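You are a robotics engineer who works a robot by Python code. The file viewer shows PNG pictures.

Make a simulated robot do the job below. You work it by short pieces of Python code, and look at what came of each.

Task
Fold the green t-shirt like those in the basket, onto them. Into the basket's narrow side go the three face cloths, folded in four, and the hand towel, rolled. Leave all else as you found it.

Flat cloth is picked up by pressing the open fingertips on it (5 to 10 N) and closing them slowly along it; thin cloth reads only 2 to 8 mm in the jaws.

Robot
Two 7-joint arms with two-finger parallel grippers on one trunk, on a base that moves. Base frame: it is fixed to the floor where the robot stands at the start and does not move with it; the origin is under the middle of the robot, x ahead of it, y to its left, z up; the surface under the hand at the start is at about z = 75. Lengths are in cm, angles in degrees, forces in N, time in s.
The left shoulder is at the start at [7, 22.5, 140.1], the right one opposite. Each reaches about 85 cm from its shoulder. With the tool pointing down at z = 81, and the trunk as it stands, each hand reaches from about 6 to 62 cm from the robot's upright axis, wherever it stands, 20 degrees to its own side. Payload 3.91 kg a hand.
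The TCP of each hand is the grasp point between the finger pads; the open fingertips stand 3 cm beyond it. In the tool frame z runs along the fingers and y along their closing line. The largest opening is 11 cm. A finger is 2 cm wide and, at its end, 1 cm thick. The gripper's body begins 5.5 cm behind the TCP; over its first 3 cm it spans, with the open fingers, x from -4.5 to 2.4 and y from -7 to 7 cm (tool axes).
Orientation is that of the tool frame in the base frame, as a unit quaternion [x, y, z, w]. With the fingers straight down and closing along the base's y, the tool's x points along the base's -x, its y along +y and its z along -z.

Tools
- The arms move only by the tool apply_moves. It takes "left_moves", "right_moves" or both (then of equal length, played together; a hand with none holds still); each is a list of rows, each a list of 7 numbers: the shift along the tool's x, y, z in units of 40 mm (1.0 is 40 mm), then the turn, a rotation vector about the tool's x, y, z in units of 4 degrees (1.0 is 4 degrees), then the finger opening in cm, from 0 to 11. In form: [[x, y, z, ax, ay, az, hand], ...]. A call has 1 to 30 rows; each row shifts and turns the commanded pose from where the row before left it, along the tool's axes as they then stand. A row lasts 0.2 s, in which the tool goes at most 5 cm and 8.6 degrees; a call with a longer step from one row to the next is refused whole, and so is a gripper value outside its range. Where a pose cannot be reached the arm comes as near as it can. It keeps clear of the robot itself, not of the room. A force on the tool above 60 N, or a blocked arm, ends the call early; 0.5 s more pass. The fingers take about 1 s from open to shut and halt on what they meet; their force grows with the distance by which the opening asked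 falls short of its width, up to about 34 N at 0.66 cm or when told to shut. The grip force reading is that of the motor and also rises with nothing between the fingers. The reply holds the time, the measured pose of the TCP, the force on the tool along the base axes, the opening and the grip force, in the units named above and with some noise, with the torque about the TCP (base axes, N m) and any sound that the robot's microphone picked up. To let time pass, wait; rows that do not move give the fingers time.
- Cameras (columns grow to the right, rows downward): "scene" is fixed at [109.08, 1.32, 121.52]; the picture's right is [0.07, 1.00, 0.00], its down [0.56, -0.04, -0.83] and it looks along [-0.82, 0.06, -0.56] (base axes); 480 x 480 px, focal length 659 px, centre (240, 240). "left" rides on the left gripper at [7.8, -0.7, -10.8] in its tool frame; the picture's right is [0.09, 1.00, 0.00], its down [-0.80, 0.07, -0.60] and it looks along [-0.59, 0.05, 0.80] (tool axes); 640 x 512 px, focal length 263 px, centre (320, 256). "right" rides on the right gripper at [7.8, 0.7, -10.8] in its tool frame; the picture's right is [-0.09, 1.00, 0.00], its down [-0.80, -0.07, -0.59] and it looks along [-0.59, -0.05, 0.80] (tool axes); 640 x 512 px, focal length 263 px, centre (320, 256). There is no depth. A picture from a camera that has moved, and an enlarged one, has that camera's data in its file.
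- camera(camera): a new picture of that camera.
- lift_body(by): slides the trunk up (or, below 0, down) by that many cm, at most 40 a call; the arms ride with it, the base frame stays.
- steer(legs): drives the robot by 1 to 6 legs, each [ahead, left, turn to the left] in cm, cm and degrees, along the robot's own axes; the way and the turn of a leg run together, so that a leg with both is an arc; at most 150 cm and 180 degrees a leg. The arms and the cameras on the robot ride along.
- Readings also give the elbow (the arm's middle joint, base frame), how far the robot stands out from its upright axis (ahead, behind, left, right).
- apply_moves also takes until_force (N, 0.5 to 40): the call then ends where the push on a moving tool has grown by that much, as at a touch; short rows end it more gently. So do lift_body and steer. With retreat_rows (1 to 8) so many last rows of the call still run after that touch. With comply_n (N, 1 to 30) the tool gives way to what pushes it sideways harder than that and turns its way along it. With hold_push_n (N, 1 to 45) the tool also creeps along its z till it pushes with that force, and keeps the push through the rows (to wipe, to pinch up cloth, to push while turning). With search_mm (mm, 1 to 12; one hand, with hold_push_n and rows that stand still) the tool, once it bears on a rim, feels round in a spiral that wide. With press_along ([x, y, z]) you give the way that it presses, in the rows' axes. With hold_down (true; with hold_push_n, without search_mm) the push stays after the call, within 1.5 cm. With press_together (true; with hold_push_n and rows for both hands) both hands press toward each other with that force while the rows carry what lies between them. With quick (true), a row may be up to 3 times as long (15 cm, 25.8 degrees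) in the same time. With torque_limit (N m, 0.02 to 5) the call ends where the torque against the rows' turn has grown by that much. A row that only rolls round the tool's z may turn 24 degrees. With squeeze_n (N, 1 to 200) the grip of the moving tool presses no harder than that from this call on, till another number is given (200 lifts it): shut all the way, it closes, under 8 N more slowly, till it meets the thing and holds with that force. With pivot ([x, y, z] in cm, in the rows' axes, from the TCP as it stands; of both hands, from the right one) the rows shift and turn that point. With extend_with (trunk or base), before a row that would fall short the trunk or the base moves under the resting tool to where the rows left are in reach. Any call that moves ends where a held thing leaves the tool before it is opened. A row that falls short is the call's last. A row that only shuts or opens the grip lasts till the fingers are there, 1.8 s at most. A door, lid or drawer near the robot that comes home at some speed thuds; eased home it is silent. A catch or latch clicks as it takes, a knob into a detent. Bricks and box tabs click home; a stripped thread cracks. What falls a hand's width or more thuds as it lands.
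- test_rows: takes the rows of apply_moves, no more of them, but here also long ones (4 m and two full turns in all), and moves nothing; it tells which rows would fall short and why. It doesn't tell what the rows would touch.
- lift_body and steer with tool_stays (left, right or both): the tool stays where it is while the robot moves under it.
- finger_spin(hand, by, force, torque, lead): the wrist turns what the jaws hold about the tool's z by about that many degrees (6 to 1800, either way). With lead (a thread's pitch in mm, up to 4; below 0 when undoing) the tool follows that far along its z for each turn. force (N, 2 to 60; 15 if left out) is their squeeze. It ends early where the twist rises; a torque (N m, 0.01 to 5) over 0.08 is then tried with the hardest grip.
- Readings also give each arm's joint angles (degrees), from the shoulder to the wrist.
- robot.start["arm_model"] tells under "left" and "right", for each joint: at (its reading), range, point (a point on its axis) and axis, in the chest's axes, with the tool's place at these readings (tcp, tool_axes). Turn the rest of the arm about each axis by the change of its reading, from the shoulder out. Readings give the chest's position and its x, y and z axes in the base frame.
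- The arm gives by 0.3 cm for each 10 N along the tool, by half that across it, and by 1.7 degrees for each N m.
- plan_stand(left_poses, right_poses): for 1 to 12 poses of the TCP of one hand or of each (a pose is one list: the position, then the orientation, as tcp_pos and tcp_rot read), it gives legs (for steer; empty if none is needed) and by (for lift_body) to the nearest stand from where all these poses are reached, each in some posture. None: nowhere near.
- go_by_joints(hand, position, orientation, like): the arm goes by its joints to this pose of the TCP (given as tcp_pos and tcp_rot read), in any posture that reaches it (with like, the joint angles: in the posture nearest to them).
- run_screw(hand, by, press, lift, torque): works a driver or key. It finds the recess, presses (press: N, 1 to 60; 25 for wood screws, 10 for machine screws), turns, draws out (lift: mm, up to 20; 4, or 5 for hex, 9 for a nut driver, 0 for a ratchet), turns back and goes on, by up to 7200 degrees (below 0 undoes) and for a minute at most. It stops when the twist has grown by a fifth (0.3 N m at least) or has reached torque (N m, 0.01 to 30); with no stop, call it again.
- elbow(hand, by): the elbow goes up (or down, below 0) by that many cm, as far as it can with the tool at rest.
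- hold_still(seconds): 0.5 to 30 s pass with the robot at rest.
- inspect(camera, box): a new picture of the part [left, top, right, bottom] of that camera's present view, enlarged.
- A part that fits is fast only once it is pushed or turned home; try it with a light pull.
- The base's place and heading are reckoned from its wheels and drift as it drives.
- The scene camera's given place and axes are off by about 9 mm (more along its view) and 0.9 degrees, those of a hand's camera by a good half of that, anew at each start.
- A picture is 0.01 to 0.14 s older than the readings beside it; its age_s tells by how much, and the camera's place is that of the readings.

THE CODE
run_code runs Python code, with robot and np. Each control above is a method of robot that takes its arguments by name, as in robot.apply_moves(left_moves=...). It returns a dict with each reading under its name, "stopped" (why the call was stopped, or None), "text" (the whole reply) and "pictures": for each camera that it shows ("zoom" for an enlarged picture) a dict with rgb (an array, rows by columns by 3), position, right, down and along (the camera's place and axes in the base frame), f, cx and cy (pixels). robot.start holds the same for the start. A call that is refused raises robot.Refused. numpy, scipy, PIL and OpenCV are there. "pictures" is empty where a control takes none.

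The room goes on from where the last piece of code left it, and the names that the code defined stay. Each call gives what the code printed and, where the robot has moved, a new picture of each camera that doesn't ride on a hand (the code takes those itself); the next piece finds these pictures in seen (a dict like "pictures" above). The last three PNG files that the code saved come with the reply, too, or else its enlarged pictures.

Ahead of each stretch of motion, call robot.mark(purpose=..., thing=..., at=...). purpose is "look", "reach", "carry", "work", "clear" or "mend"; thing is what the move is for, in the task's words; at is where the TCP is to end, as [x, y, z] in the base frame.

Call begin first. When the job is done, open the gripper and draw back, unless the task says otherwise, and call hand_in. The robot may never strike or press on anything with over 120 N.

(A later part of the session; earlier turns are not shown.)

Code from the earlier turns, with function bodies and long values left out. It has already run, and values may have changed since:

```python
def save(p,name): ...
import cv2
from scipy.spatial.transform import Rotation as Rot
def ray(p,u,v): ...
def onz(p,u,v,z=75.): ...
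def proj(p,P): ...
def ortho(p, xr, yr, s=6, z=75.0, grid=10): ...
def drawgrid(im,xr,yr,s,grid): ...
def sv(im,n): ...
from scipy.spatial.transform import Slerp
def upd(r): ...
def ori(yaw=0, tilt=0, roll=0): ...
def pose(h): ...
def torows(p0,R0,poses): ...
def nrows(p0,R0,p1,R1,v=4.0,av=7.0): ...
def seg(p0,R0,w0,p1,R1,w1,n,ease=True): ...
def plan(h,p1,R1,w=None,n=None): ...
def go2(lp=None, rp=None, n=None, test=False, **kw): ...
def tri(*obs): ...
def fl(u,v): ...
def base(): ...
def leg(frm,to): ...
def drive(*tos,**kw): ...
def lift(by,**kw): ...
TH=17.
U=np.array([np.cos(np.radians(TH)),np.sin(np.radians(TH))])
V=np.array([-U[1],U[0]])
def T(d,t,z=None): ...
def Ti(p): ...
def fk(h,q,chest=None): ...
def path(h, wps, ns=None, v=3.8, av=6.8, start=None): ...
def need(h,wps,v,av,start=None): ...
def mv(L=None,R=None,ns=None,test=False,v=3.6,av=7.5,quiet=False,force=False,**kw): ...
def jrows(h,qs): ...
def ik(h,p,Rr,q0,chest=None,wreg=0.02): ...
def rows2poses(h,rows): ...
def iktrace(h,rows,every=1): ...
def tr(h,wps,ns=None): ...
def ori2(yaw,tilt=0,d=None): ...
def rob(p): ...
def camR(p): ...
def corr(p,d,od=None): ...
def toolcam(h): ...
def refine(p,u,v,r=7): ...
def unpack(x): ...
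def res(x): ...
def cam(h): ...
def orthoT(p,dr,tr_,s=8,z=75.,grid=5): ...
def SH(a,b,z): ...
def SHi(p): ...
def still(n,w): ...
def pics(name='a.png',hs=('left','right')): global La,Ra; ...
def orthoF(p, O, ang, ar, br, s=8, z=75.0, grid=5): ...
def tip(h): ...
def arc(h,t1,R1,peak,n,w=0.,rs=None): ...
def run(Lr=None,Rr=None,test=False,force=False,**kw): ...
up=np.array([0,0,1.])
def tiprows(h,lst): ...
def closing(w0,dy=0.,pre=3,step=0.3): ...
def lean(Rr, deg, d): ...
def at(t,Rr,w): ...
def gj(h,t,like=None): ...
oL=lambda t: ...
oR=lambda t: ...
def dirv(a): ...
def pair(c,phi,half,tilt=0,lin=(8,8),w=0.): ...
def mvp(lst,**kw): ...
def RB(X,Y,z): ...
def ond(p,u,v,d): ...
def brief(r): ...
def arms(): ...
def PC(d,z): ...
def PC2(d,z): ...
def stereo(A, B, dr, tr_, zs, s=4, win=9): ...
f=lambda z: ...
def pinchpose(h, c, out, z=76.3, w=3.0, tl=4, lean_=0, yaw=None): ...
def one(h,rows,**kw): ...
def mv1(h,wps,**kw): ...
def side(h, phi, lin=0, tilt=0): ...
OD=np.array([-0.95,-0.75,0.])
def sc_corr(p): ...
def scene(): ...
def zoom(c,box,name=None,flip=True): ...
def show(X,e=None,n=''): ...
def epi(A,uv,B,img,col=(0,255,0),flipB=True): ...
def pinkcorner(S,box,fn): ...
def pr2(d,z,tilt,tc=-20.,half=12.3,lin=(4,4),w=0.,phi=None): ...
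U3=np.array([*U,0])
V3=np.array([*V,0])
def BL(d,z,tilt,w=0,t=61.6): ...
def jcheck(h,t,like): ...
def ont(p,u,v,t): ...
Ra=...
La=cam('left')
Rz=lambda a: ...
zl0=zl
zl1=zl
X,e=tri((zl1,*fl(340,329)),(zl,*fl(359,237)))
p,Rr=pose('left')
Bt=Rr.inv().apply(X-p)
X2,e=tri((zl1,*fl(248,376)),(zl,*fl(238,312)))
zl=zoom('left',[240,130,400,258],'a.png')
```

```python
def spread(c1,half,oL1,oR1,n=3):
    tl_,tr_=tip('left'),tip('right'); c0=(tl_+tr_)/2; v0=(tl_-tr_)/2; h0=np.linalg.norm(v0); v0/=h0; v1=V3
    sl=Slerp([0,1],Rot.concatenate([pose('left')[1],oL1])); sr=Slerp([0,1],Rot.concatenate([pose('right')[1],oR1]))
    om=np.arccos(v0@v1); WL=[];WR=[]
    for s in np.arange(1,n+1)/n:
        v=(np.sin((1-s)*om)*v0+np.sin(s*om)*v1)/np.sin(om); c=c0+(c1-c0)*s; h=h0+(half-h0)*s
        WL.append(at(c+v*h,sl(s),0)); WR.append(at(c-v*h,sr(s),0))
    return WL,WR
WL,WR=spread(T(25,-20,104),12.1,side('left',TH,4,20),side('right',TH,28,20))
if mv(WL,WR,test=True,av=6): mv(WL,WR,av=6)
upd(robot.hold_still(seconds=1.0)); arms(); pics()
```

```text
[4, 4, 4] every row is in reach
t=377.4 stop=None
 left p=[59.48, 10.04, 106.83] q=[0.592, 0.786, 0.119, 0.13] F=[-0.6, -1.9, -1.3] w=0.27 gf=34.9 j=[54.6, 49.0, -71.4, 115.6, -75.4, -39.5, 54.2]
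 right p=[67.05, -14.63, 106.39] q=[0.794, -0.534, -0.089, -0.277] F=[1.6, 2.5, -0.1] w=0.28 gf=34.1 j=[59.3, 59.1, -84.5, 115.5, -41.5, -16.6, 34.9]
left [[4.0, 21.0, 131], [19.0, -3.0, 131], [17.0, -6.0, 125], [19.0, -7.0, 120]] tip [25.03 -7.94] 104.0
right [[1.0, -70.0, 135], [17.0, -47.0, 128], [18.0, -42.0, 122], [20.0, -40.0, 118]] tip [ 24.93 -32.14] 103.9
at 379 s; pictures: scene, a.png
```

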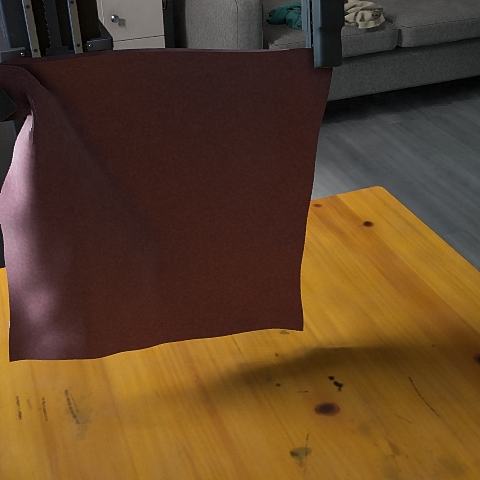

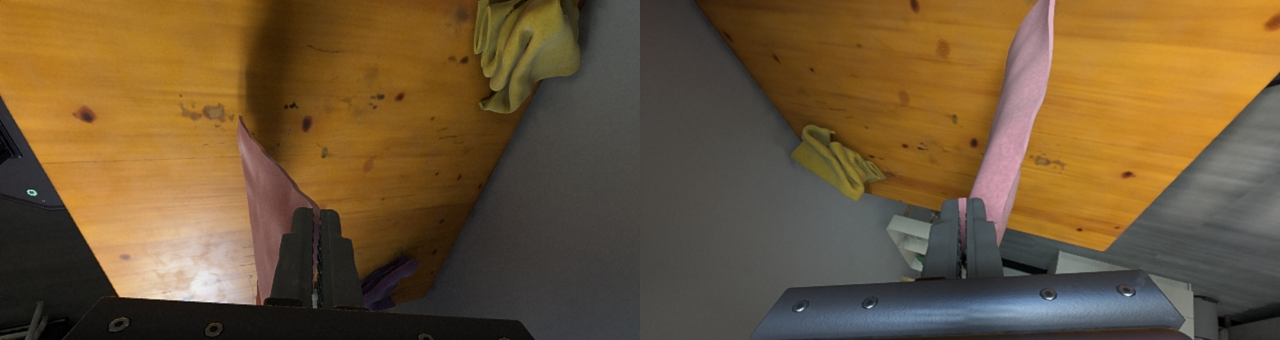

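```python
robot.mark(purpose='work',thing='pink face cloth',at=list(T(17,-8,88)))
LN=(8,-18)
W=[pr2(31,103,22,half=12.6,lin=LN),pr2(34.5,100.3,22,half=12.7,lin=LN),pr2(32,98.3,20,half=12.7,lin=LN),pr2(25,96.5,14,half=12.7,lin=LN),pr2(18,94,8,half=12.7,lin=LN)]
ns=[7,3,2,3,3]
if mvp(W,test=True,ns=ns):
    mvp(W,ns=ns); lift(-9); arms(); pics(); Sa=scene(); sv(np.hstack([orthoT(La,(10,43),(-22,2),16,75.3),orthoT(Ra,(10,43),(-42,-18),16,75.3)]),'b.png')
```

```text
[7, 3, 2, 3, 3] every row is in reach
t=384.0 stop=None
 left p=[53.0, 9.08, 96.93] q=[0.595, 0.798, 0.012, 0.098] F=[0.7, -0.8, -1.5] w=0.27 gf=34.5 j=[43.9, 52.1, -76.6, 110.2, -61.2, -33.7, 42.6]
 right p=[60.44, -14.62, 96.91] q=[0.786, -0.595, 0.164, 0.038] F=[0.2, 3.3, -1.0] w=0.28 gf=33.7 j=[82.5, 7.4, -123.8, 95.0, -74.0, -18.6, 92.1]
t=385.8 stop=None
 left p=[52.98, 9.06, 87.98] q=[0.595, 0.798, 0.013, 0.099] F=[-0.5, 0.2, -0.8] w=0.27 gf=34.8 j=[44.5, 52.2, -77.1, 110.3, -61.2, -33.5, 43.0]
 right p=[60.37, -14.66, 88.03] q=[0.786, -0.595, 0.164, 0.037] F=[0.7, 1.5, 1.5] w=0.28 gf=34.4 j=[82.7, 7.5, -123.6, 95.3, -74.2, -18.6, 92.2]
 chest [21.31, -16.57, 134.02] [28.6, 32.3, 120.1] [63.0, -30.3, 129.1]
left [[1.0, 23.0, 120], [17.0, -0.0, 113], [15.0, -4.0, 107], [15.0, -5.0, 101]] tip [17.93 -7.26] 85.0
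right [[16.0, -47.0, 129], [16.0, -24.0, 113], [15.0, -26.0, 106], [16.0, -28.0, 101]] tip [ 18.04 -32.58] 85.2
at 386 s; pictures: scene, a.png, b.png
```

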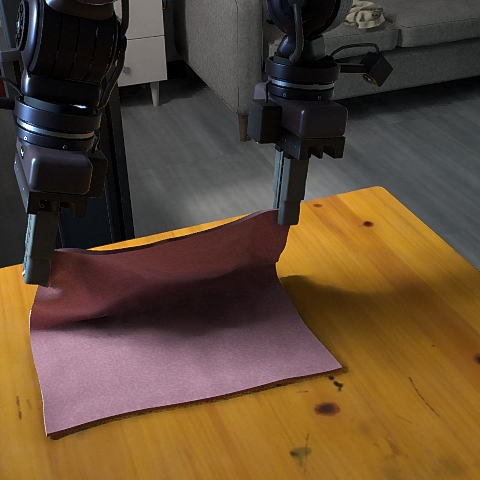

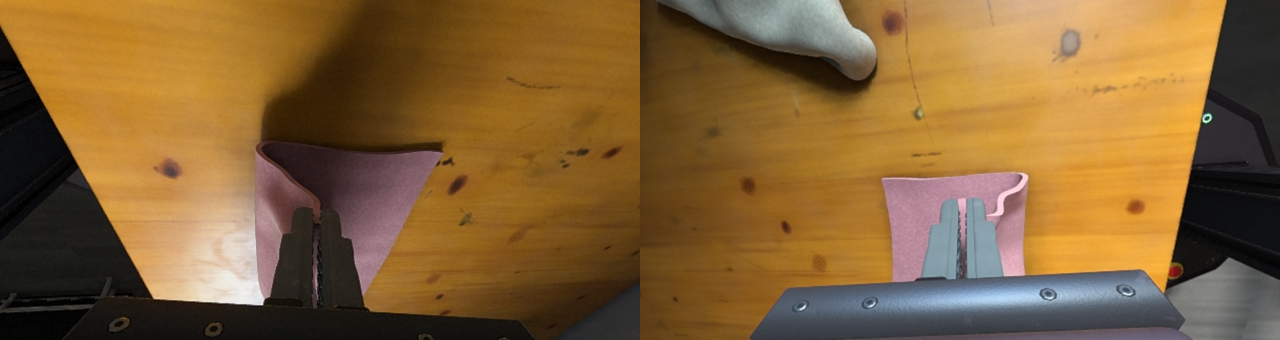

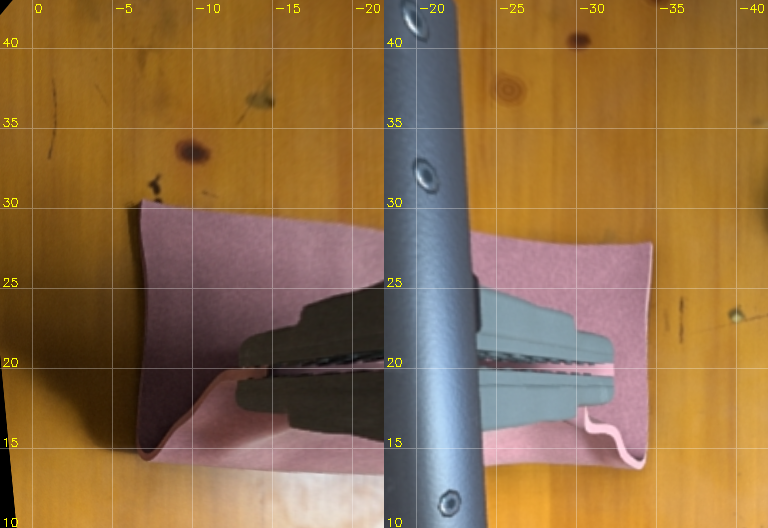

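```python
def foldover(eL,eR,dphi,LN,tilts=((-25,-25),(-22,-15),(-20,-8),(-15,0)),t0=8,z0=85):
    tl_,tr_=Ti(tip('left')),Ti(tip('right'))
    pr=[(.3,z0-.5,.2),(.6,z0-2.2,.45),(.83,z0-5,.7),(.95,77.9,.9),(1,76.5,1)]
    for a,b in tilts:
        WL=[at(T(*(tl_+(eL-tl_)*s),z),side('left',TH+dphi*s,LN[0],t0+(a-t0)*k),0) for s,z,k in pr]; WR=[at(T(*(tr_+(eR-tr_)*s),z),side('right',TH+dphi*s,LN[1],t0+(b-t0)*k),0) for s,z,k in pr]
        if mv(WL,WR,test=True,ns=[2]*5): mv(WL,WR,ns=[2]*5); return a,b
ab=foldover(np.array([27.4,-8.4]),np.array([26.5,-33.7]),-4,(6,-14)); print(ab)
arms(); zl=zoom('left',[200,120,420,296]); zr=zoom('right',[220,110,440,286]); sv(np.hstack([zl['rgb'],zr['rgb']]),'a.png')
```

```text
[2, 2, 2, 2, 2] left hand would fall short: row 10 (row 10: joint 3 at its end (1 is at the shoulder); short by 0.4 cm and 1.0 degrees; another posture of the arm reaches the last pose; with extend_with the robot looks for a place from which the rows are in reach)
right hand would fall short: row 8, 9, 10 (row 8: joint 3 at its end (1 is at the shoulder); short by 0.9 cm and 2.0 degrees; another posture of the arm reaches the last pose; with extend_with the robot looks for a place from which the rows are in reach)
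[2, 2, 2, 2, 2] every row is in reach
t=388.7 stop=None
 left p=[64.28, 10.95, 79.22] q=[0.602, 0.773, -0.182, -0.077] F=[0.1, -0.5, 2.4] w=0.27 gf=34.1 j=[65.8, -2.5, -136.6, 22.9, -61.3, 44.7, 35.1]
 right p=[70.26, -13.01, 79.09] q=[0.78, -0.6, 0.015, 0.176] F=[1.0, -0.1, 2.0] w=0.28 gf=33.8 j=[63.9, -14.3, -140.2, 20.7, -69.1, 29.2, 48.1]
(-22, -15)
left [[13.0, -3.0, 121], [35.0, -10.0, 103], [36.0, -7.0, 97], [34.0, -7.0, 92]] tip [27.74 -8.57] 76.5
right [[11.0, -36.0, 120], [31.0, -25.0, 103], [32.0, -29.0, 97], [31.0, -30.0, 92]] tip [ 26.79 -33.66] 76.3
at 389 s; pictures: scene, a.png
```

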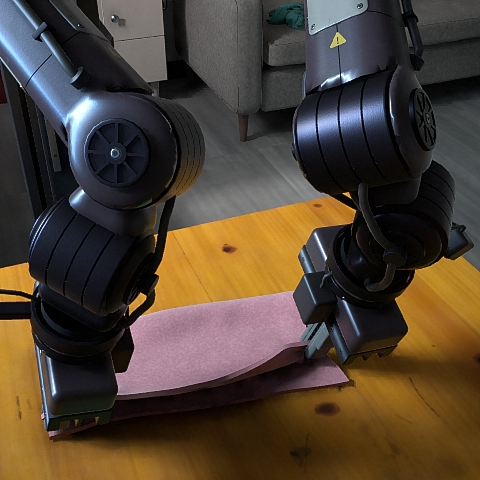

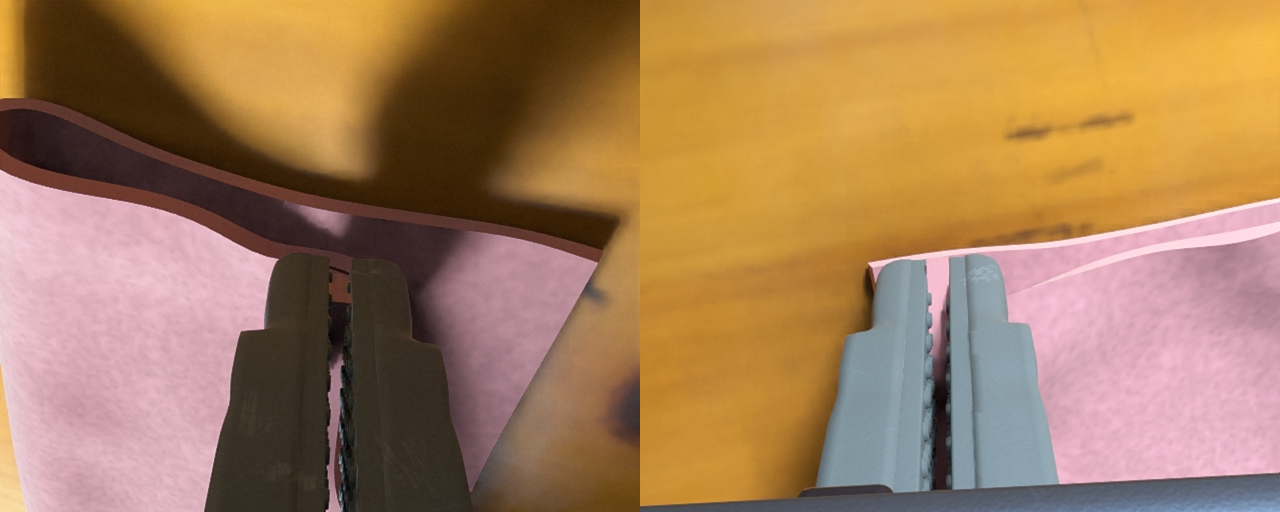

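```python
show(onz(zl,600,260,75.6)); show(onz(zr,229,263,75.4))
def release2(dL,dR,dphi,LN,tL,tR):
    tl_,tr_=tip('left'),tip('right')
    prof=[(.5,0,0,.1,0,.85),(1,0,0,.1,0,.7),(1,.2,0,.6,2.4,.65),(1,.2,0,.6,2.4,.6),(1,1.2,.2,.9,2.4,.45),(1,2.2,.6,1.8,2.4,.25),(1,2.5,1.5,4.5,2.4,.1),(1,1,3,8.5,3,0)]
    a=tiprows('left',[(tl_+np.array(dL)*k+U3*d+V3*l*.6+up*z,side('left',TH+dphi,LN[0],tL*s),w) for k,d,l,z,w,s in prof]); b_=tiprows('right',[(tr_+np.array(dR)*k+U3*d-V3*l+up*z,side('right',TH+dphi,LN[1]*(.4+.6*s),tR*s),w) for k,d,l,z,w,s in prof])
    return run(a,b_)
robot.mark(purpose='clear',thing='pink face cloth',at=list(T(28,-37,88)))
release2(U3*1.0+V3*.3,-V3*.3,-4,(6,-14),-22,-15); pics(); Sa=scene(); sv(orthoT(Sa,(8,38),(-40,0),16,75.6),'b.png')
```

```text
d,t,z= [32.3 -6.9 75.6] None
 d,t,z= [ 28.1 -34.6  75.4] None
t=391.9 stop=None
 left p=[64.22, 13.32, 87.84] q=[0.621, 0.782, -0.03, 0.039] F=[-1.2, 0.1, -0.1] w=2.97 gf=0.0 j=[77.4, 33.6, -109.3, 80.4, -58.2, -2.3, 43.4]
 right p=[71.31, -16.59, 87.91] q=[0.782, -0.622, 0.04, 0.033] F=[0.4, 0.8, 1.1] w=2.98 gf=0.0 j=[78.9, 23.2, -112.2, 79.4, -67.1, -8.3, 60.9]
at 392 s; pictures: scene, a.png, b.png
```

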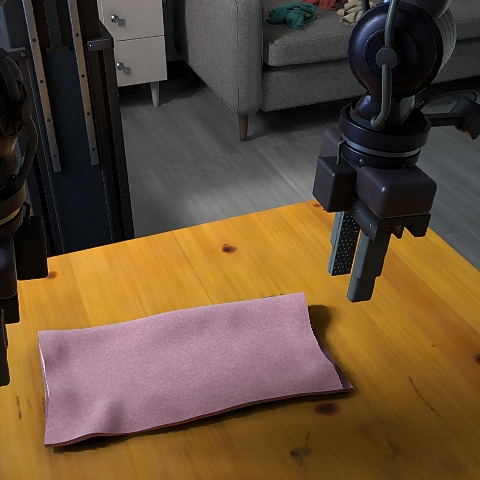

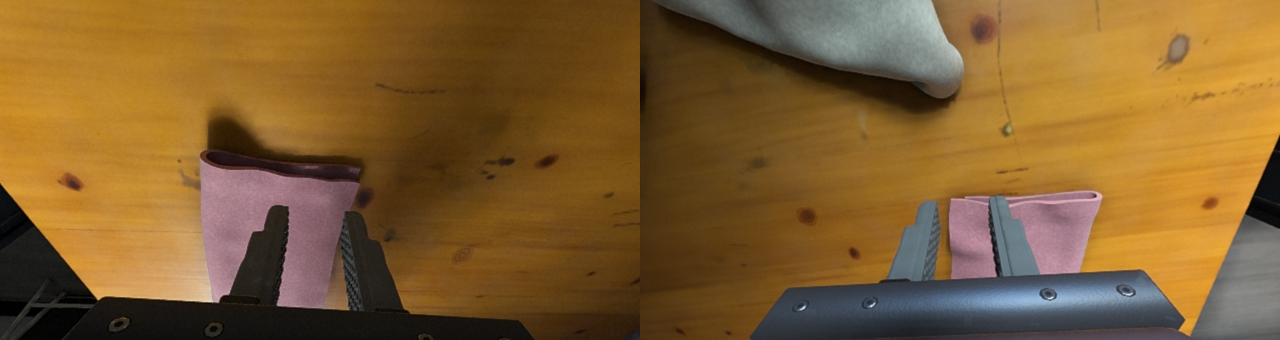

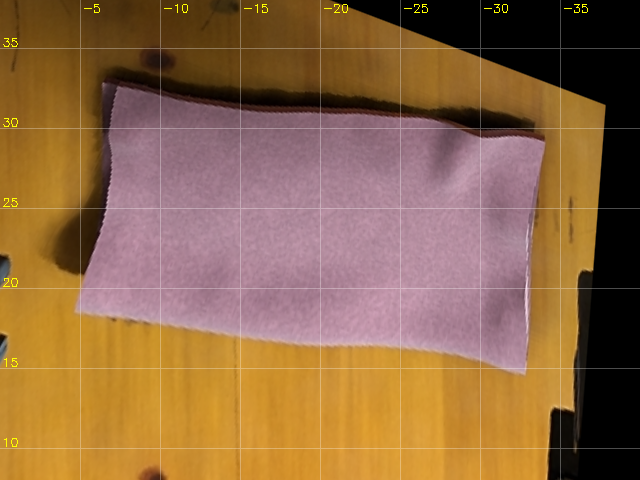

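```python
def register(P,dr,tr_,s=8):
    global OD
    def hp(p):
        im=orthoT(p,dr,tr_,s,75.,0).astype('f4'); ok=(im[...,0]>1.25*im[...,1])&(im[...,1]>1.5*im[...,2])
        ok=cv2.morphologyEx(ok.astype('u1'),cv2.MORPH_CLOSE,np.ones((21,21),'u1')); ok=cv2.erode(ok,np.ones((15,15),'u1'))
        g=np.log(im[...,1]+10); g=cv2.GaussianBlur(g,(0,0),1.5)-cv2.GaussianBlur(g,(0,0),6); return np.clip(g,-.15,.15)*ok
    a=hp(scene()); b=hp(P); m=3*s
    c=cv2.matchTemplate(b,a[m:-m,m:-m],cv2.TM_CCORR_NORMED); _,mx,_,loc=cv2.minMaxLoc(c)
    dd=-(loc[1]-m)/s; dt=-(loc[0]-m)/s; print('shift d,t',dd,dt,'corr',round(mx,2))
    if mx>.25: OD=OD+np.array([*(U*dd+V*dt),0])
register(La,(-3,48),(-18,16)); register(La,(-3,48),(-18,16)); print(OD)
cs=[Ti(onz(La,201,152,76)),Ti(onz(La,361,172,75.8)),Ti(onz(Ra,310,198,75.7)),Ti(onz(Ra,462,193,75.8))]; print(cs)
cm=np.mean(cs,0); ax=(cs[0]+cs[1]-cs[2]-cs[3]); ang=np.degrees(np.arctan2(-ax[0],ax[1])); print(cm,ang)
def midpinch(cm,ang,WRend):
    robot.mark(purpose='reach',thing=THING,at=list(T(*cm,78.6)))
    WL=[at(T(cm[0]+2,cm[1]+7,85),ori(-30,5),6),at(T(*cm,81.5),ori(TH+ang,0),7),at(T(*cm,76.6),ori(TH+ang,0),7)]
    mv(WL,WRend); r=one('left',still(7,7.),hold_push_n=7); pics()
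THING='pink face cloth'
WR=[at(T(27,-43,89),side('right',TH-15,0,12),5),at(T(25,-47,91),side('right',TH-30,0,20),6),at(T(25,-48,92),side('right',TH-35,0,22),6)]
midpinch(cm,ang,WR)
```

```text
shift d,t 0.25 -0.5 corr 0.22
shift d,t 0.25 -0.5 corr 0.22
[-0.95 -0.75  0.  ]
[array([20.25, -5.82]), array([33.26, -7.25]), array([ 29.2 , -35.09]), array([ 15.15, -33.6 ])]
[ 24.46 -20.44] -9.345933108990327
t=396.2 stop=None
 left p=[63.62, -1.98, 79.66] q=[-0.066, 0.998, -0.002, -0.001] F=[-2.3, -1.6, -0.5] w=7.01 gf=0.1 j=[58.2, 9.3, -96.6, 61.8, -63.8, -21.8, 130.4]
 right p=[71.17, -27.78, 94.77] q=[-0.577, 0.795, -0.151, 0.114] F=[0.2, 0.9, 2.2] w=6.02 gf=0.2 j=[83.5, 50.1, -110.7, 111.5, -68.5, -35.1, 94.5]
t=397.8 stop=None
 left p=[63.58, -1.98, 78.71] q=[-0.066, 0.998, -0.001, -0.002] F=[-3.3, 1.0, 6.2] w=7.01 gf=0.1 j=[57.4, 8.4, -97.1, 59.6, -62.5, -21.5, 129.0]
 right p=[71.14, -27.79, 94.77] q=[-0.577, 0.795, -0.151, 0.114] F=[0.2, 0.8, 2.2] w=6.02 gf=0.0 j=[83.5, 50.1, -110.7, 111.4, -68.4, -35.1, 94.4]
at 398 s; pictures: scene, a.png
```

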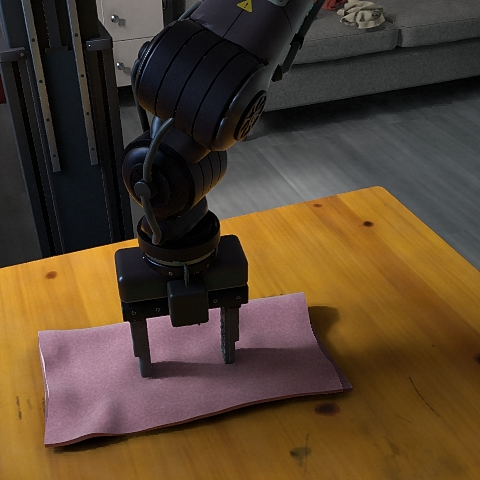

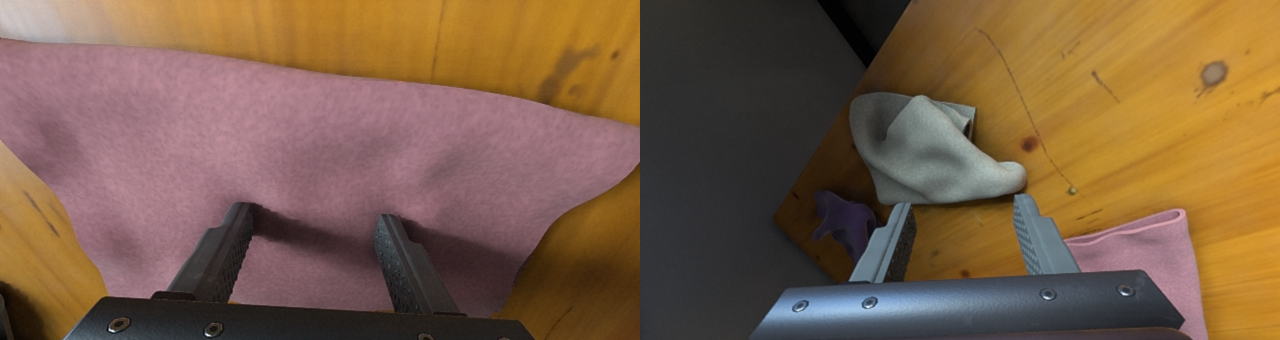

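```python
def secondfold(cm,ang):
    robot.mark(purpose='work',thing=THING,at=list(T(cm[0],cm[1]+13,79)))
    r=one('left',closing(7.,0,pre=1,step=.4),hold_push_n=8,squeeze_n=30)
    if r['left_gripper_width']<.8: print('thin!'); return
    o=lambda a,l:lean(ori(TH+a),l,TH+a-90)
    d,t=cm
    W=[at(T(d,t-1,83),o(ang,0),0),at(T(d,t-5,89.5),o(ang/2,10),0),at(T(d,t-4,88.6),o(0,22),0)]
    mv1('left',W,ns=[3,4,2])
    W=[at(T(d,t+1,86),o(0,30),0),at(T(d,t+6,83.5),o(0,35),0),at(T(d,t+10,80.5),o(0,38),0),at(T(d,t+13,78),o(0,40),0),at(T(d,t+14,77),o(0,40),0)]
    mv1('left',W,ns=[3,3,3,2,2])
secondfold(cm,ang); pics(hs=('left',)); zoom('scene',[100,250,380,470],'b.png');
```

```text
t=405.2 stop=None
 left p=[63.66, -2.1, 78.64] q=[-0.065, 0.998, -0.001, 0.0] F=[-2.9, 1.0, 8.6] w=1.02 gf=29.2 j=[57.1, 8.1, -96.8, 59.1, -62.4, -21.8, 128.6]
 right p=[71.13, -27.79, 94.78] q=[-0.577, 0.795, -0.151, 0.114] F=[0.3, 0.7, 2.0] w=6.02 gf=0.0 j=[83.5, 50.1, -110.7, 111.3, -68.5, -35.0, 94.4]
t=407.5 stop=None
 left p=[64.36, -4.46, 91.03] q=[-0.148, 0.971, -0.186, 0.027] F=[-0.4, 0.5, -0.2] w=0.92 gf=25.9 j=[57.0, 26.3, -80.0, 87.0, -63.4, -15.8, 139.6]
 right p=[71.11, -27.74, 94.77] q=[-0.577, 0.795, -0.151, 0.114] F=[1.4, 1.9, 0.8] w=6.02 gf=0.0 j=[83.4, 50.2, -110.8, 111.4, -68.3, -35.2, 94.3]
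t=410.8 stop=None
 left p=[58.99, 13.28, 79.17] q=[-0.139, 0.928, -0.341, 0.049] F=[-0.6, -0.6, 1.5] w=0.9 gf=25.0 j=[42.5, 44.4, -80.2, 67.3, -43.5, 19.7, 104.0]
 right p=[71.12, -27.74, 94.75] q=[-0.577, 0.795, -0.151, 0.114] F=[0.8, 1.6, -0.1] w=6.02 gf=0.1 j=[83.4, 50.2, -110.8, 111.3, -68.2, -35.2, 94.2]
at 411 s; pictures: scene, a.png, b.png
```

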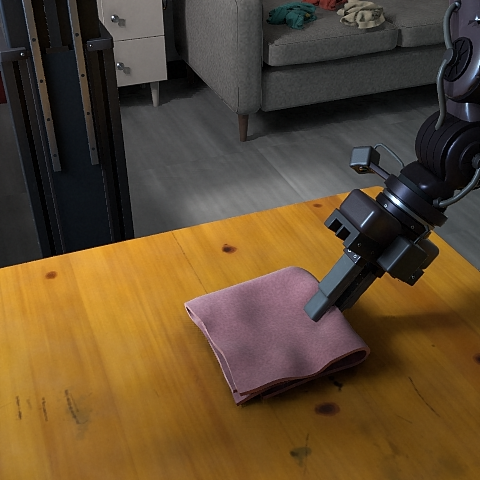

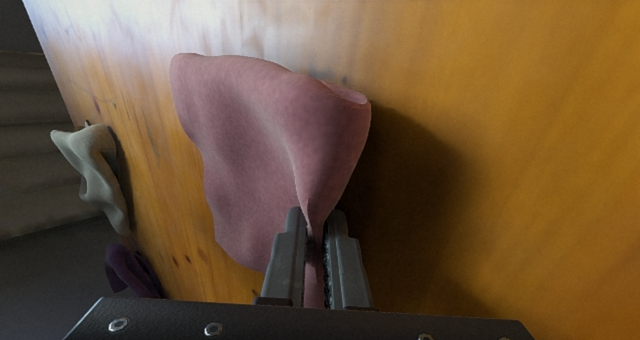

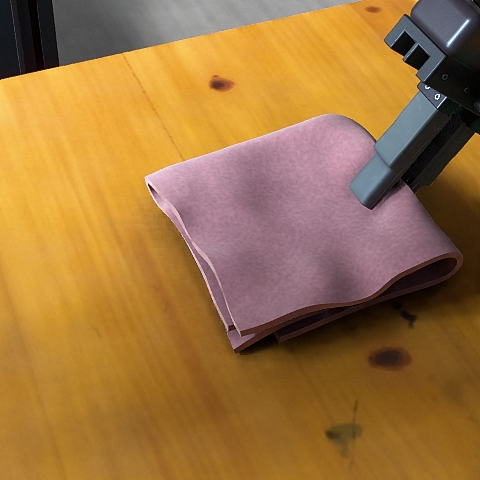

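```python
def letgo_fold(cm):
    d,t=cm; o=lambda l:lean(ori(TH),l,TH-90)
    W=[at(T(d,t+14.2,77.7),o(38),4.5),at(T(d,t+14.6,77.9),o(38),4.5),at(T(d,t+16.3,80.5),o(33),4.5),at(T(d,t+12,85),o(15),5),at(T(d,t+5,84),o(-3),5.5)]
    robot.mark(purpose='reach',thing=THING,at=list(T(d,t+5,78.5)))
    mv1('left',W,ns=[2,2,2,3,3])
letgo_fold(cm); La=cam('left'); Sa=scene(); zs=zoom('scene',[160,240,400,430],'a.png')
sv(np.hstack([orthoT(La,(12,38),(-26,0),20,76,grid=2),orthoT(zs,(12,38),(-26,0),20,76,grid=2)]),'b.png')
```

```text
t=413.8 stop=None
 left p=[62.24, 2.52, 87.03] q=[-0.146, 0.989, 0.027, 0.0] F=[-1.4, -0.5, 0.0] w=5.49 gf=0.0 j=[62.7, 20.0, -90.4, 79.0, -77.1, -25.2, 147.3]
 right p=[71.2, -27.95, 94.69] q=[-0.576, 0.795, -0.151, 0.114] F=[1.0, 1.9, 0.2] w=6.02 gf=0.0 j=[83.5, 50.3, -110.7, 111.6, -68.6, -35.1, 94.5]
at 414 s; pictures: scene, a.png, b.png
```

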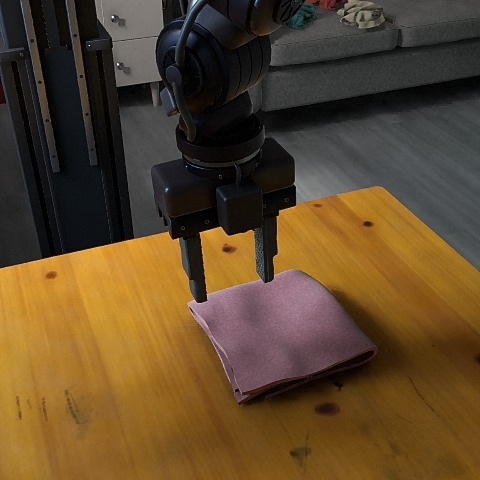

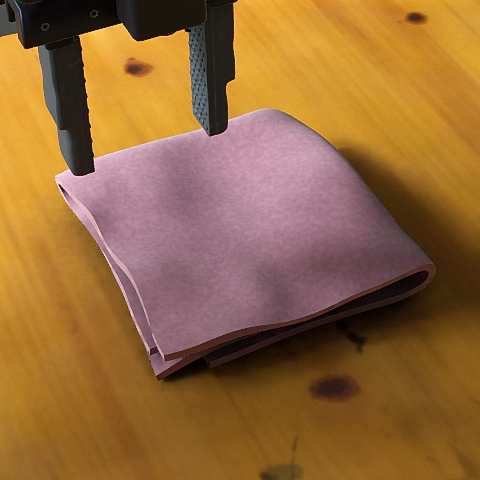

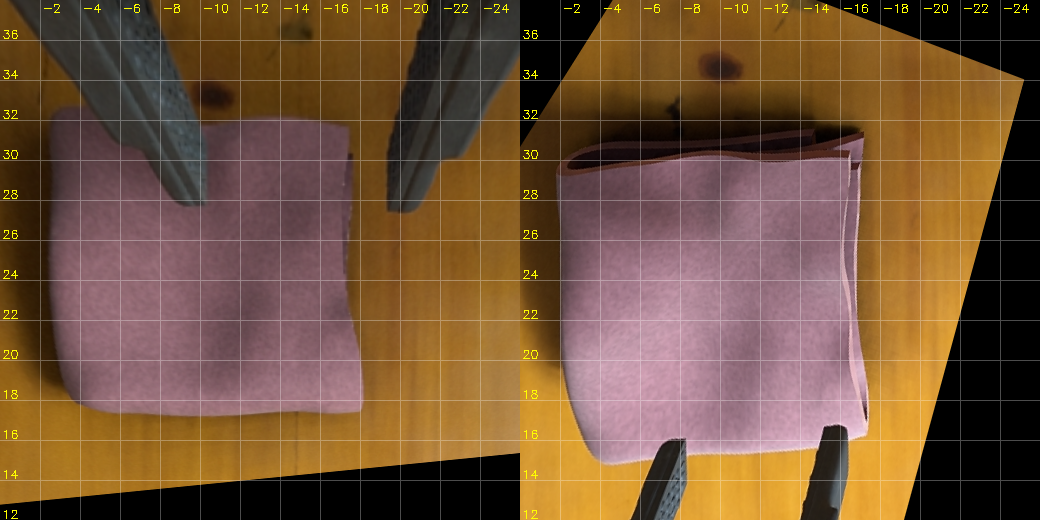

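```python
def endpinch(d,tedge,ang=0,w=5.2):
    P,sg=pinchpose('left',T(d,tedge-0.6+w/2),TH+ang-90,z=76.8,w=w,tl=11)
    mv1('left',[P],ns=[5]); r=one('left',still(8,w),hold_push_n=7); print(tip('left')[2])
    z1=zoom('left',[220,110,420,270])
    r=one('left',closing(w,sg*1.8,pre=1,step=.35),hold_push_n=8,squeeze_n=30); print(tip('left')[2])
    z2=zoom('left',[220,110,420,270]); sv(np.hstack([z1['rgb'],z2['rgb']]),'a.png')
endpinch(24.2,-17.5,2); zoom('scene',[160,240,400,430],'b.png');
```

```text
t=415.4 stop=None
 left p=[61.97, 2.26, 79.72] q=[-0.164, 0.982, 0.094, -0.019] F=[-2.6, 0.2, 0.1] w=5.19 gf=0.1 j=[57.7, 8.3, -95.7, 59.0, -73.4, -28.4, 143.9]
 right p=[71.15, -27.84, 94.72] q=[-0.577, 0.795, -0.151, 0.114] F=[0.8, 1.4, 1.2] w=6.02 gf=0.0 j=[83.5, 50.3, -110.7, 111.6, -68.6, -35.1, 94.5]
t=417.2 stop=None
 left p=[61.94, 2.44, 78.68] q=[-0.164, 0.982, 0.095, -0.019] F=[-0.1, -2.0, 4.3] w=5.18 gf=0.0 j=[56.9, 7.6, -96.3, 56.8, -71.7, -28.3, 142.2]
 right p=[71.14, -27.86, 94.72] q=[-0.577, 0.795, -0.151, 0.114] F=[0.8, 1.3, 1.2] w=6.02 gf=0.0 j=[83.5, 50.2, -110.7, 111.5, -68.6, -35.1, 94.4]
75.73628189317274
t=420.7 stop=None
 left p=[61.42, 4.08, 78.95] q=[-0.165, 0.981, 0.096, -0.015] F=[-0.6, -3.9, 7.0] w=1.13 gf=24.0 j=[57.0, 11.2, -95.9, 60.5, -71.6, -29.0, 142.3]
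 right p=[71.14, -27.86, 94.73] q=[-0.577, 0.795, -0.151, 0.114] F=[0.9, 1.7, 1.0] w=6.02 gf=0.1 j=[83.5, 50.2, -110.7, 111.5, -68.6, -35.0, 94.4]
76.00670117023864
at 421 s; pictures: scene, a.png, b.png
```

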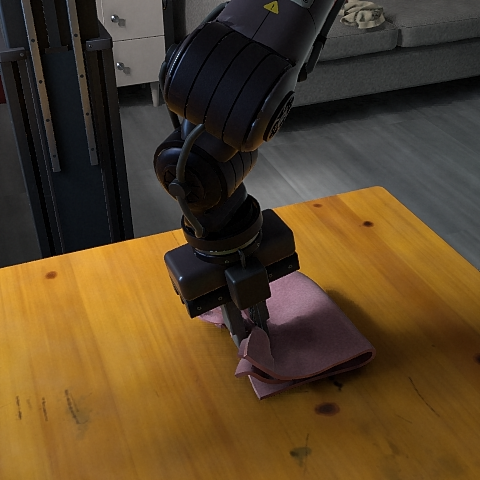

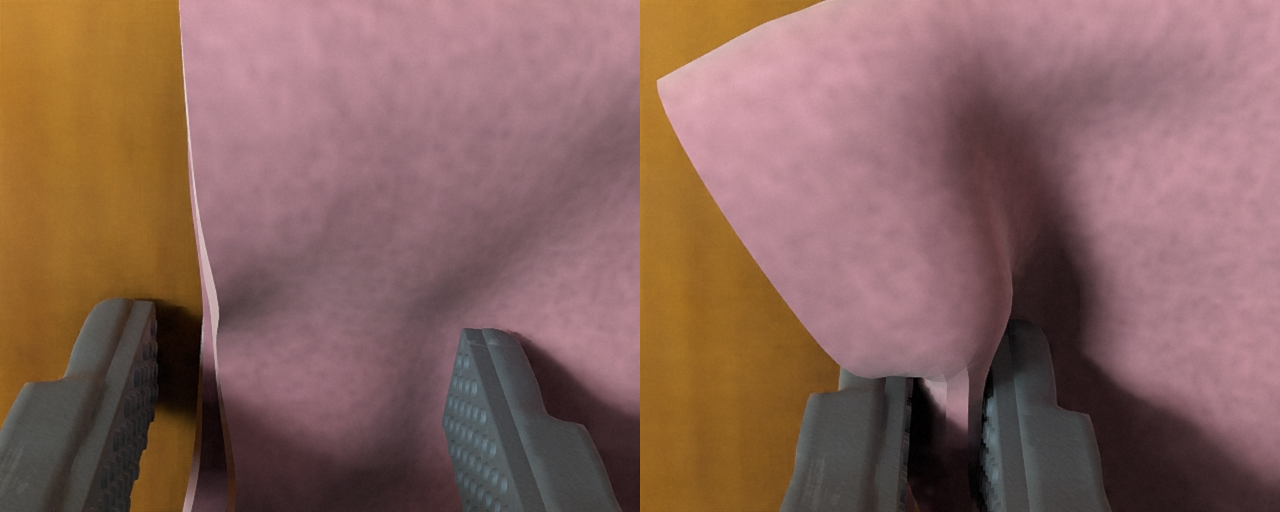

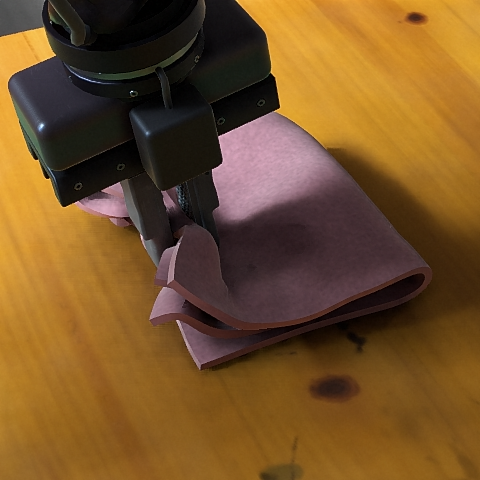

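```python
arms(); print(base())
s=scene(); sv(s['rgb'] if isinstance(s,dict) else s,'s.png') if False else None
```

```text
left [[11.0, 4.0, 118], [27.0, -17.0, 105], [24.0, -18.0, 98], [24.0, -17.0, 92]] tip [ 24.11 -13.48] 76.0
right [[6.0, -67.0, 131], [19.0, -44.0, 120], [18.0, -44.0, 112], [20.0, -45.0, 107]] tip [ 25.01 -48.06] 91.9
[ 20.74 -16.94  16.5 ]
at 421 s; pictures: none, as the robot has not moved
```

```python
robot.mark(purpose='carry',thing='pink face cloth',at=list(T(24.1,-11.5,85)))
p,Rr=pose('left')
mv1('left',[at(T(24.1,-12.8,79),Rr,0),at(T(24.1,-11.5,82.5),Rr,0)],ns=[2,2])
s=scene(); c=proj(s,T(24,-11,79))[0]; print(c)
z=zoom('scene',[int(c[0]-70),int(c[1]-70),int(c[0]+70),int(c[1]+70)],'z.png')
pics()
```

```text
t=422.0 stop=None
 left p=[60.69, 6.25, 85.21] q=[-0.165, 0.982, 0.093, -0.017] F=[-0.2, -0.2, 0.3] w=0.99 gf=33.9 j=[64.0, 19.1, -95.9, 75.7, -79.4, -25.7, 150.8]
 right p=[71.15, -27.8, 94.73] q=[-0.577, 0.795, -0.151, 0.114] F=[0.7, 1.3, 1.0] w=6.02 gf=0.0 j=[83.6, 50.3, -110.7, 111.6, -68.6, -35.0, 94.5]
[270.55 312.29]
at 423 s; pictures: scene, z.png, a.png
```

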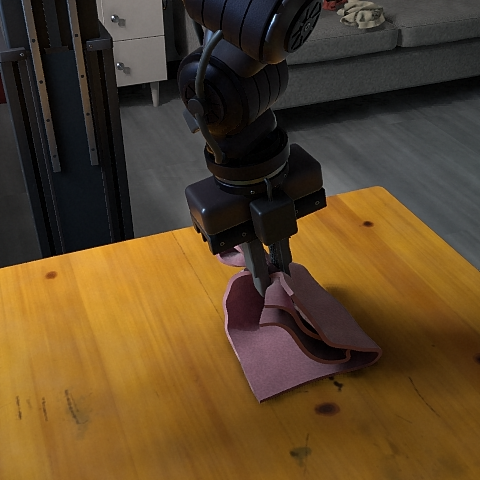

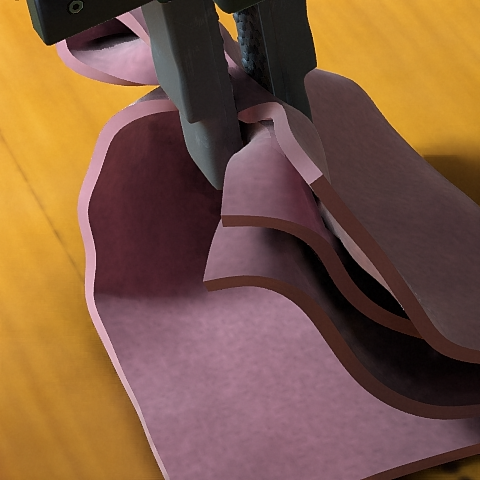

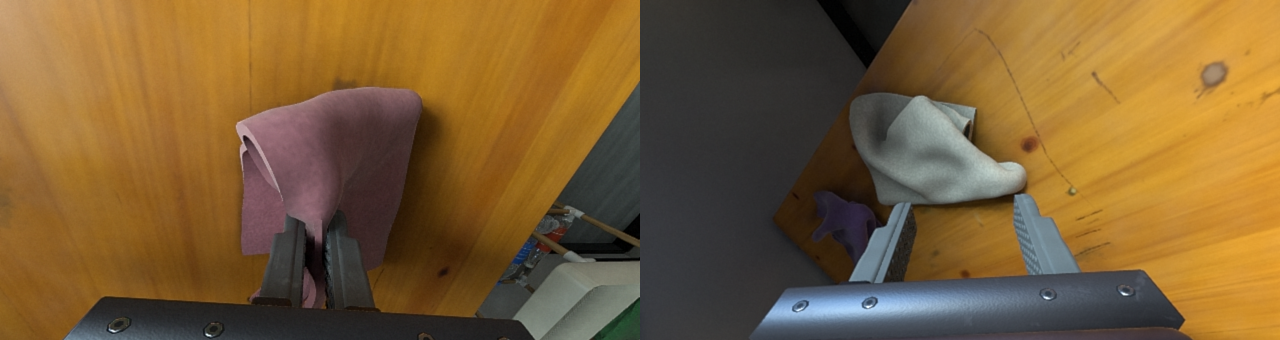

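```python
s=scene()
for n,(u,v,zz) in dict(A1far=(261,401,75.3),A1mid=(226,330,75.3),foldfar=(381,354,76)).items(): show(onz(s,u,v,zz),n=n)
im=orthoT(La,(12,40),(-25,5),s=16,z=75.3,grid=5); sv(im,'o.png')
```

```text
A1far d,t,z= [ 31.1 -14.9  75.3] None
A1mid d,t,z= [ 21.  -14.6  75.3] None
foldfar d,t,z= [30.4 -1.9 76. ] None
at 423 s; pictures: o.png
```

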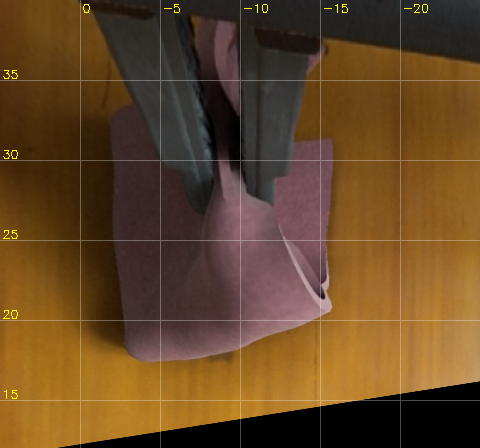

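```python
robot.mark(purpose='mend',thing='pink face cloth',at=list(T(24.1,-14,79)))
p,Rr=pose('left'); print(Rr.apply([0,1,0]),Rr.apply([0,0,1]))
W=[at(T(24.1,-12.8,79.3),Rr,0),at(T(24.1,-13.4,77.0),Rr,0),at(T(24.1,-13.6,76.9),Rr,2.5),at(T(24.1,-14.3,76.6),Rr,5.8)]
mv1('left',W,ns=[2,2,2,3])
r=one('left',still(7,5.8),hold_push_n=7); print(Ti(tip('left')),tip('left')[2])
s=scene(); c=proj(s,T(24,-13,77))[0]
z=zoom('scene',[int(c[0]-60),int(c[1]-60),int(c[0]+60),int(c[1]+60)],'z.png')
z1=zoom('left',[220,110,420,270],'a.png')
```

```text
[-0.32  0.93  0.19] [-0.06  0.18 -0.98]
t=424.6 stop=None
 left p=[61.69, 3.21, 79.56] q=[-0.165, 0.981, 0.096, -0.018] F=[-3.9, 1.1, -0.5] w=5.82 gf=0.2 j=[58.9, 9.6, -98.3, 60.6, -72.3, -26.6, 145.0]
 right p=[71.16, -27.85, 94.72] q=[-0.577, 0.795, -0.151, 0.114] F=[0.5, 1.6, 1.0] w=6.02 gf=0.1 j=[83.6, 50.3, -110.7, 111.6, -68.6, -35.1, 94.5]
t=426.3 stop=None
 left p=[61.64, 3.37, 78.7] q=[-0.164, 0.982, 0.095, -0.017] F=[-2.1, 1.5, 6.2] w=5.82 gf=0.0 j=[58.2, 9.2, -98.7, 59.0, -70.7, -26.6, 143.5]
 right p=[71.14, -27.84, 94.71] q=[-0.577, 0.795, -0.151, 0.114] F=[0.5, 1.6, 1.0] w=6.02 gf=0.1 j=[83.5, 50.2, -110.7, 111.5, -68.5, -35.0, 94.4]
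[ 24.11 -14.22] 75.75585417387116
at 426 s; pictures: scene, z.png, a.png
```

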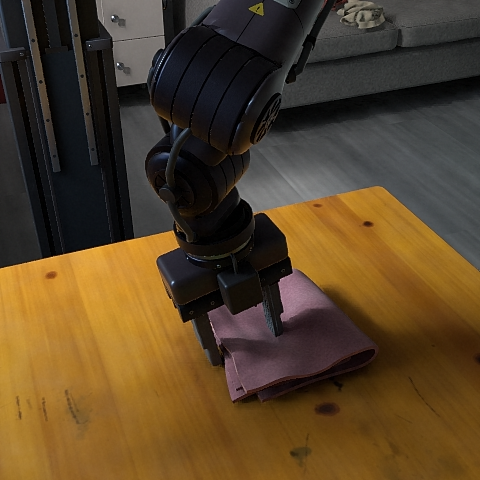

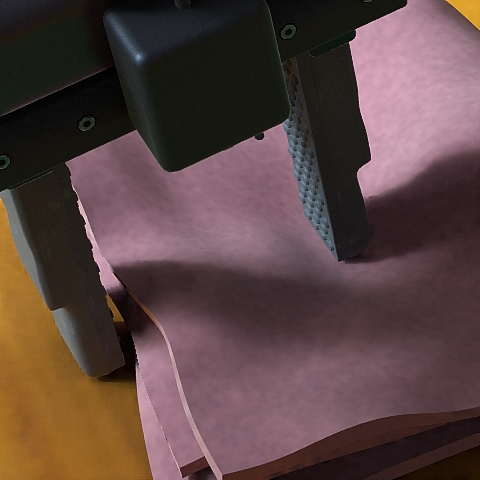

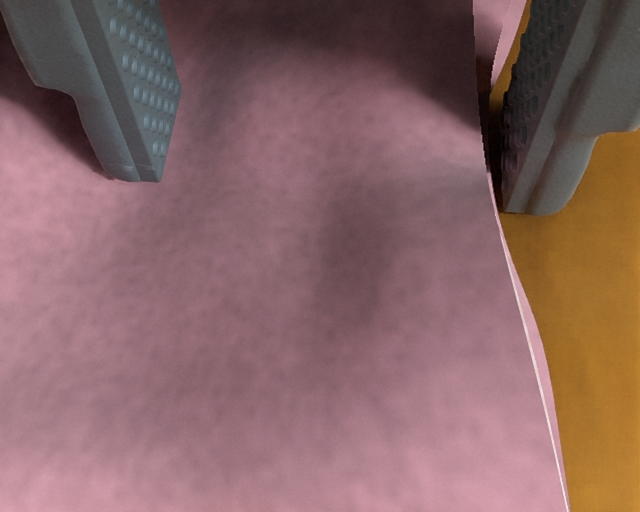

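```python
def scoop(h,out,w0,dz=1.2,thmax=26,step=.35,zin=None,test=False):
    # close with the inner finger at rest and the outer one kept on the table; out: base angle toward the outer finger
    p,R0=pose(h); tp=tip(h); y=R0.apply([0,1,0]); sg=np.sign(np.dot(y,dirv(out)))
    th0=np.degrees(np.arcsin(-sg*y[2])); Pin=tp-sg*y*w0/2
    lst=[(tp,R0,w0)]
    ws=list(np.arange(w0-step,1.25,-step))+[0.,0.]
    for w in ws:
        we=max(w,1.3); th=max(th0,min(thmax,np.degrees(np.arcsin(dz/(we+1)))))
        Rr=lean(R0,th-th0,out+180); P=Pin.copy(); P[2]=Pin[2]-0.1*min(1,(w0-we)/1.5)
        lst.append((P+sg*Rr.apply([0,1,0])*we/2,Rr,float(w)))
    rows=tiprows(h,lst)+still(3,0.)
    if test: print(np.round(rows,2)); return one(h,rows,test=True)
    return one(h,rows,hold_push_n=8,squeeze_n=30)
scoop('left',TH-90,5.8,test=True)
robot.mark(purpose='mend',thing='pink face cloth',at=list(T(24.1,-13.2,78.6)))
r=scoop('left',TH-90,5.8); print(Ti(tip('left')),tip('left')[2])
s=scene(); c=proj(s,T(24,-13,77))[0]
z=zoom('scene',[int(c[0]-60),int(c[1]-60),int(c[0]+60),int(c[1]+60)],'z.png')
z1=zoom('left',[220,110,420,270],'a.png')
```

```text
[[ 0.    0.    0.    0.    0.    0.    5.8 ]
 [-0.    0.04  0.01  0.    0.    0.    5.45]
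 [ 0.    0.04  0.01 -0.07 -0.   -0.    5.1 ]
 [ 0.    0.03  0.01 -0.18 -0.01 -0.    4.75]
 [ 0.    0.03  0.01 -0.2  -0.01 -0.    4.4 ]
 [ 0.    0.03  0.01 -0.23 -0.01 -0.    4.05]
 [ 0.    0.03  0.01 -0.26 -0.01 -0.    3.7 ]
 [ 0.    0.03  0.01 -0.31 -0.01 -0.    3.35]
 [ 0.    0.02  0.01 -0.36 -0.01 -0.    3.  ]
 [ 0.    0.02  0.01 -0.43 -0.01 -0.    2.65]
 [ 0.    0.02  0.01 -0.53 -0.02 -0.    2.3 ]
 [ 0.    0.01  0.01 -0.67 -0.02 -0.01  1.95]
 [ 0.    0.02  0.01 -0.5  -0.02 -0.    1.6 ]
 [ 0.    0.04  0.    0.    0.    0.    1.25]
 [ 0.    0.    0.    0.    0.    0.    0.  ]
 [ 0.    0.    0.    0.    0.    0.    0.  ]
 [ 0.    0.    0.    0.    0.    0.    0.  ]
 [ 0.    0.    0.    0.    0.    0.    0.  ]
 [ 0.    0.    0.    0.    0.    0.    0.  ]]
every row is in reach
t=430.3 stop=None
 left p=[61.21, 4.76, 78.49] q=[-0.162, 0.961, 0.221, -0.032] F=[-1.5, -3.1, 7.3] w=1.37 gf=24.8 j=[57.2, -3.1, -102.8, 42.1, -79.8, -31.0, 146.2]
 right p=[71.14, -27.87, 94.73] q=[-0.577, 0.795, -0.151, 0.114] F=[0.3, 2.6, 1.0] w=6.02 gf=0.1 j=[83.6, 50.1, -110.7, 111.5, -68.7, -35.0, 94.5]
[ 24.11 -12.04] 75.78930074127426
at 430 s; pictures: scene, z.png, a.png
```

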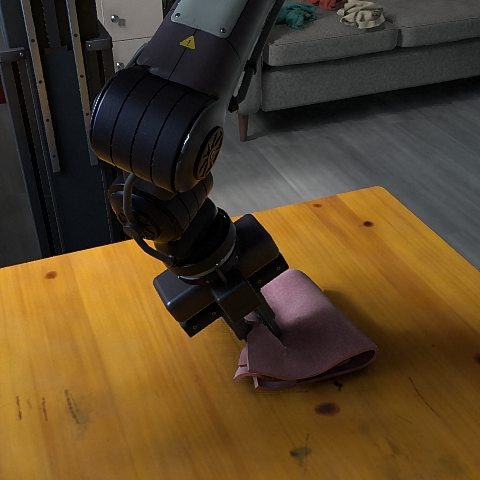

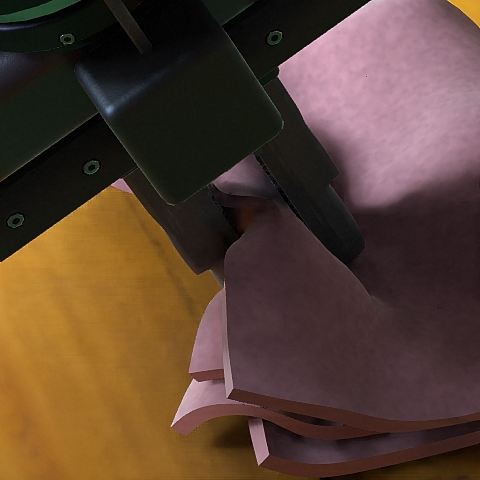

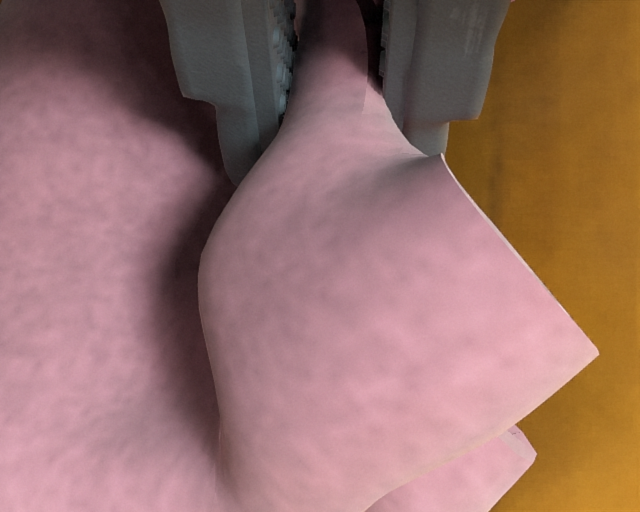

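```python
robot.mark(purpose='carry',thing='pink face cloth',at=list(T(28.4,-6.4,95)))
p,Rr=pose('left')
o=lambda a,l:lean(ori(TH+a),l,TH+a+90)
W=[at(T(24.1,-10.5,80),o(0,24),0),at(T(24.3,-7.5,86),o(-10,18),0),at(T(26,-6.5,91),o(-50,15),0),at(T(28.4,-6.4,93),side('left',TH,0,15),0)]
print(mv1('left',W,ns=[2,3,6,6],test=True))
r=mv1('left',W,ns=[2,3,6,6]); arms()
s=scene(); c=proj(s,T(28,-6,89))[0]
z=zoom('scene',[int(c[0]-80),int(c[1]-80),int(c[0]+80),int(c[1]+80)],'z.png'); pics()
```

```text
[2, 3, 6, 6] every row is in reach
True
t=434.2 stop=None
 left p=[62.43, 12.63, 95.66] q=[0.588, 0.798, 0.105, 0.076] F=[-1.8, -0.2, -0.9] w=1.05 gf=28.1 j=[93.2, 39.4, -118.6, 106.0, -57.3, -18.4, 64.4]
 right p=[71.12, -27.75, 94.75] q=[-0.577, 0.795, -0.151, 0.114] F=[-1.0, 2.2, 0.3] w=6.02 gf=0.0 j=[83.6, 50.3, -110.6, 111.7, -68.7, -35.0, 94.5]
left [[11.0, 18.0, 134], [23.0, -5.0, 122], [22.0, -6.0, 114], [24.0, -6.0, 109]] tip [28.37 -6.16] 92.8
right [[6.0, -67.0, 131], [19.0, -44.0, 120], [18.0, -43.0, 113], [20.0, -45.0, 107]] tip [ 25.02 -47.95] 92.0
at 435 s; pictures: scene, z.png, a.png
```

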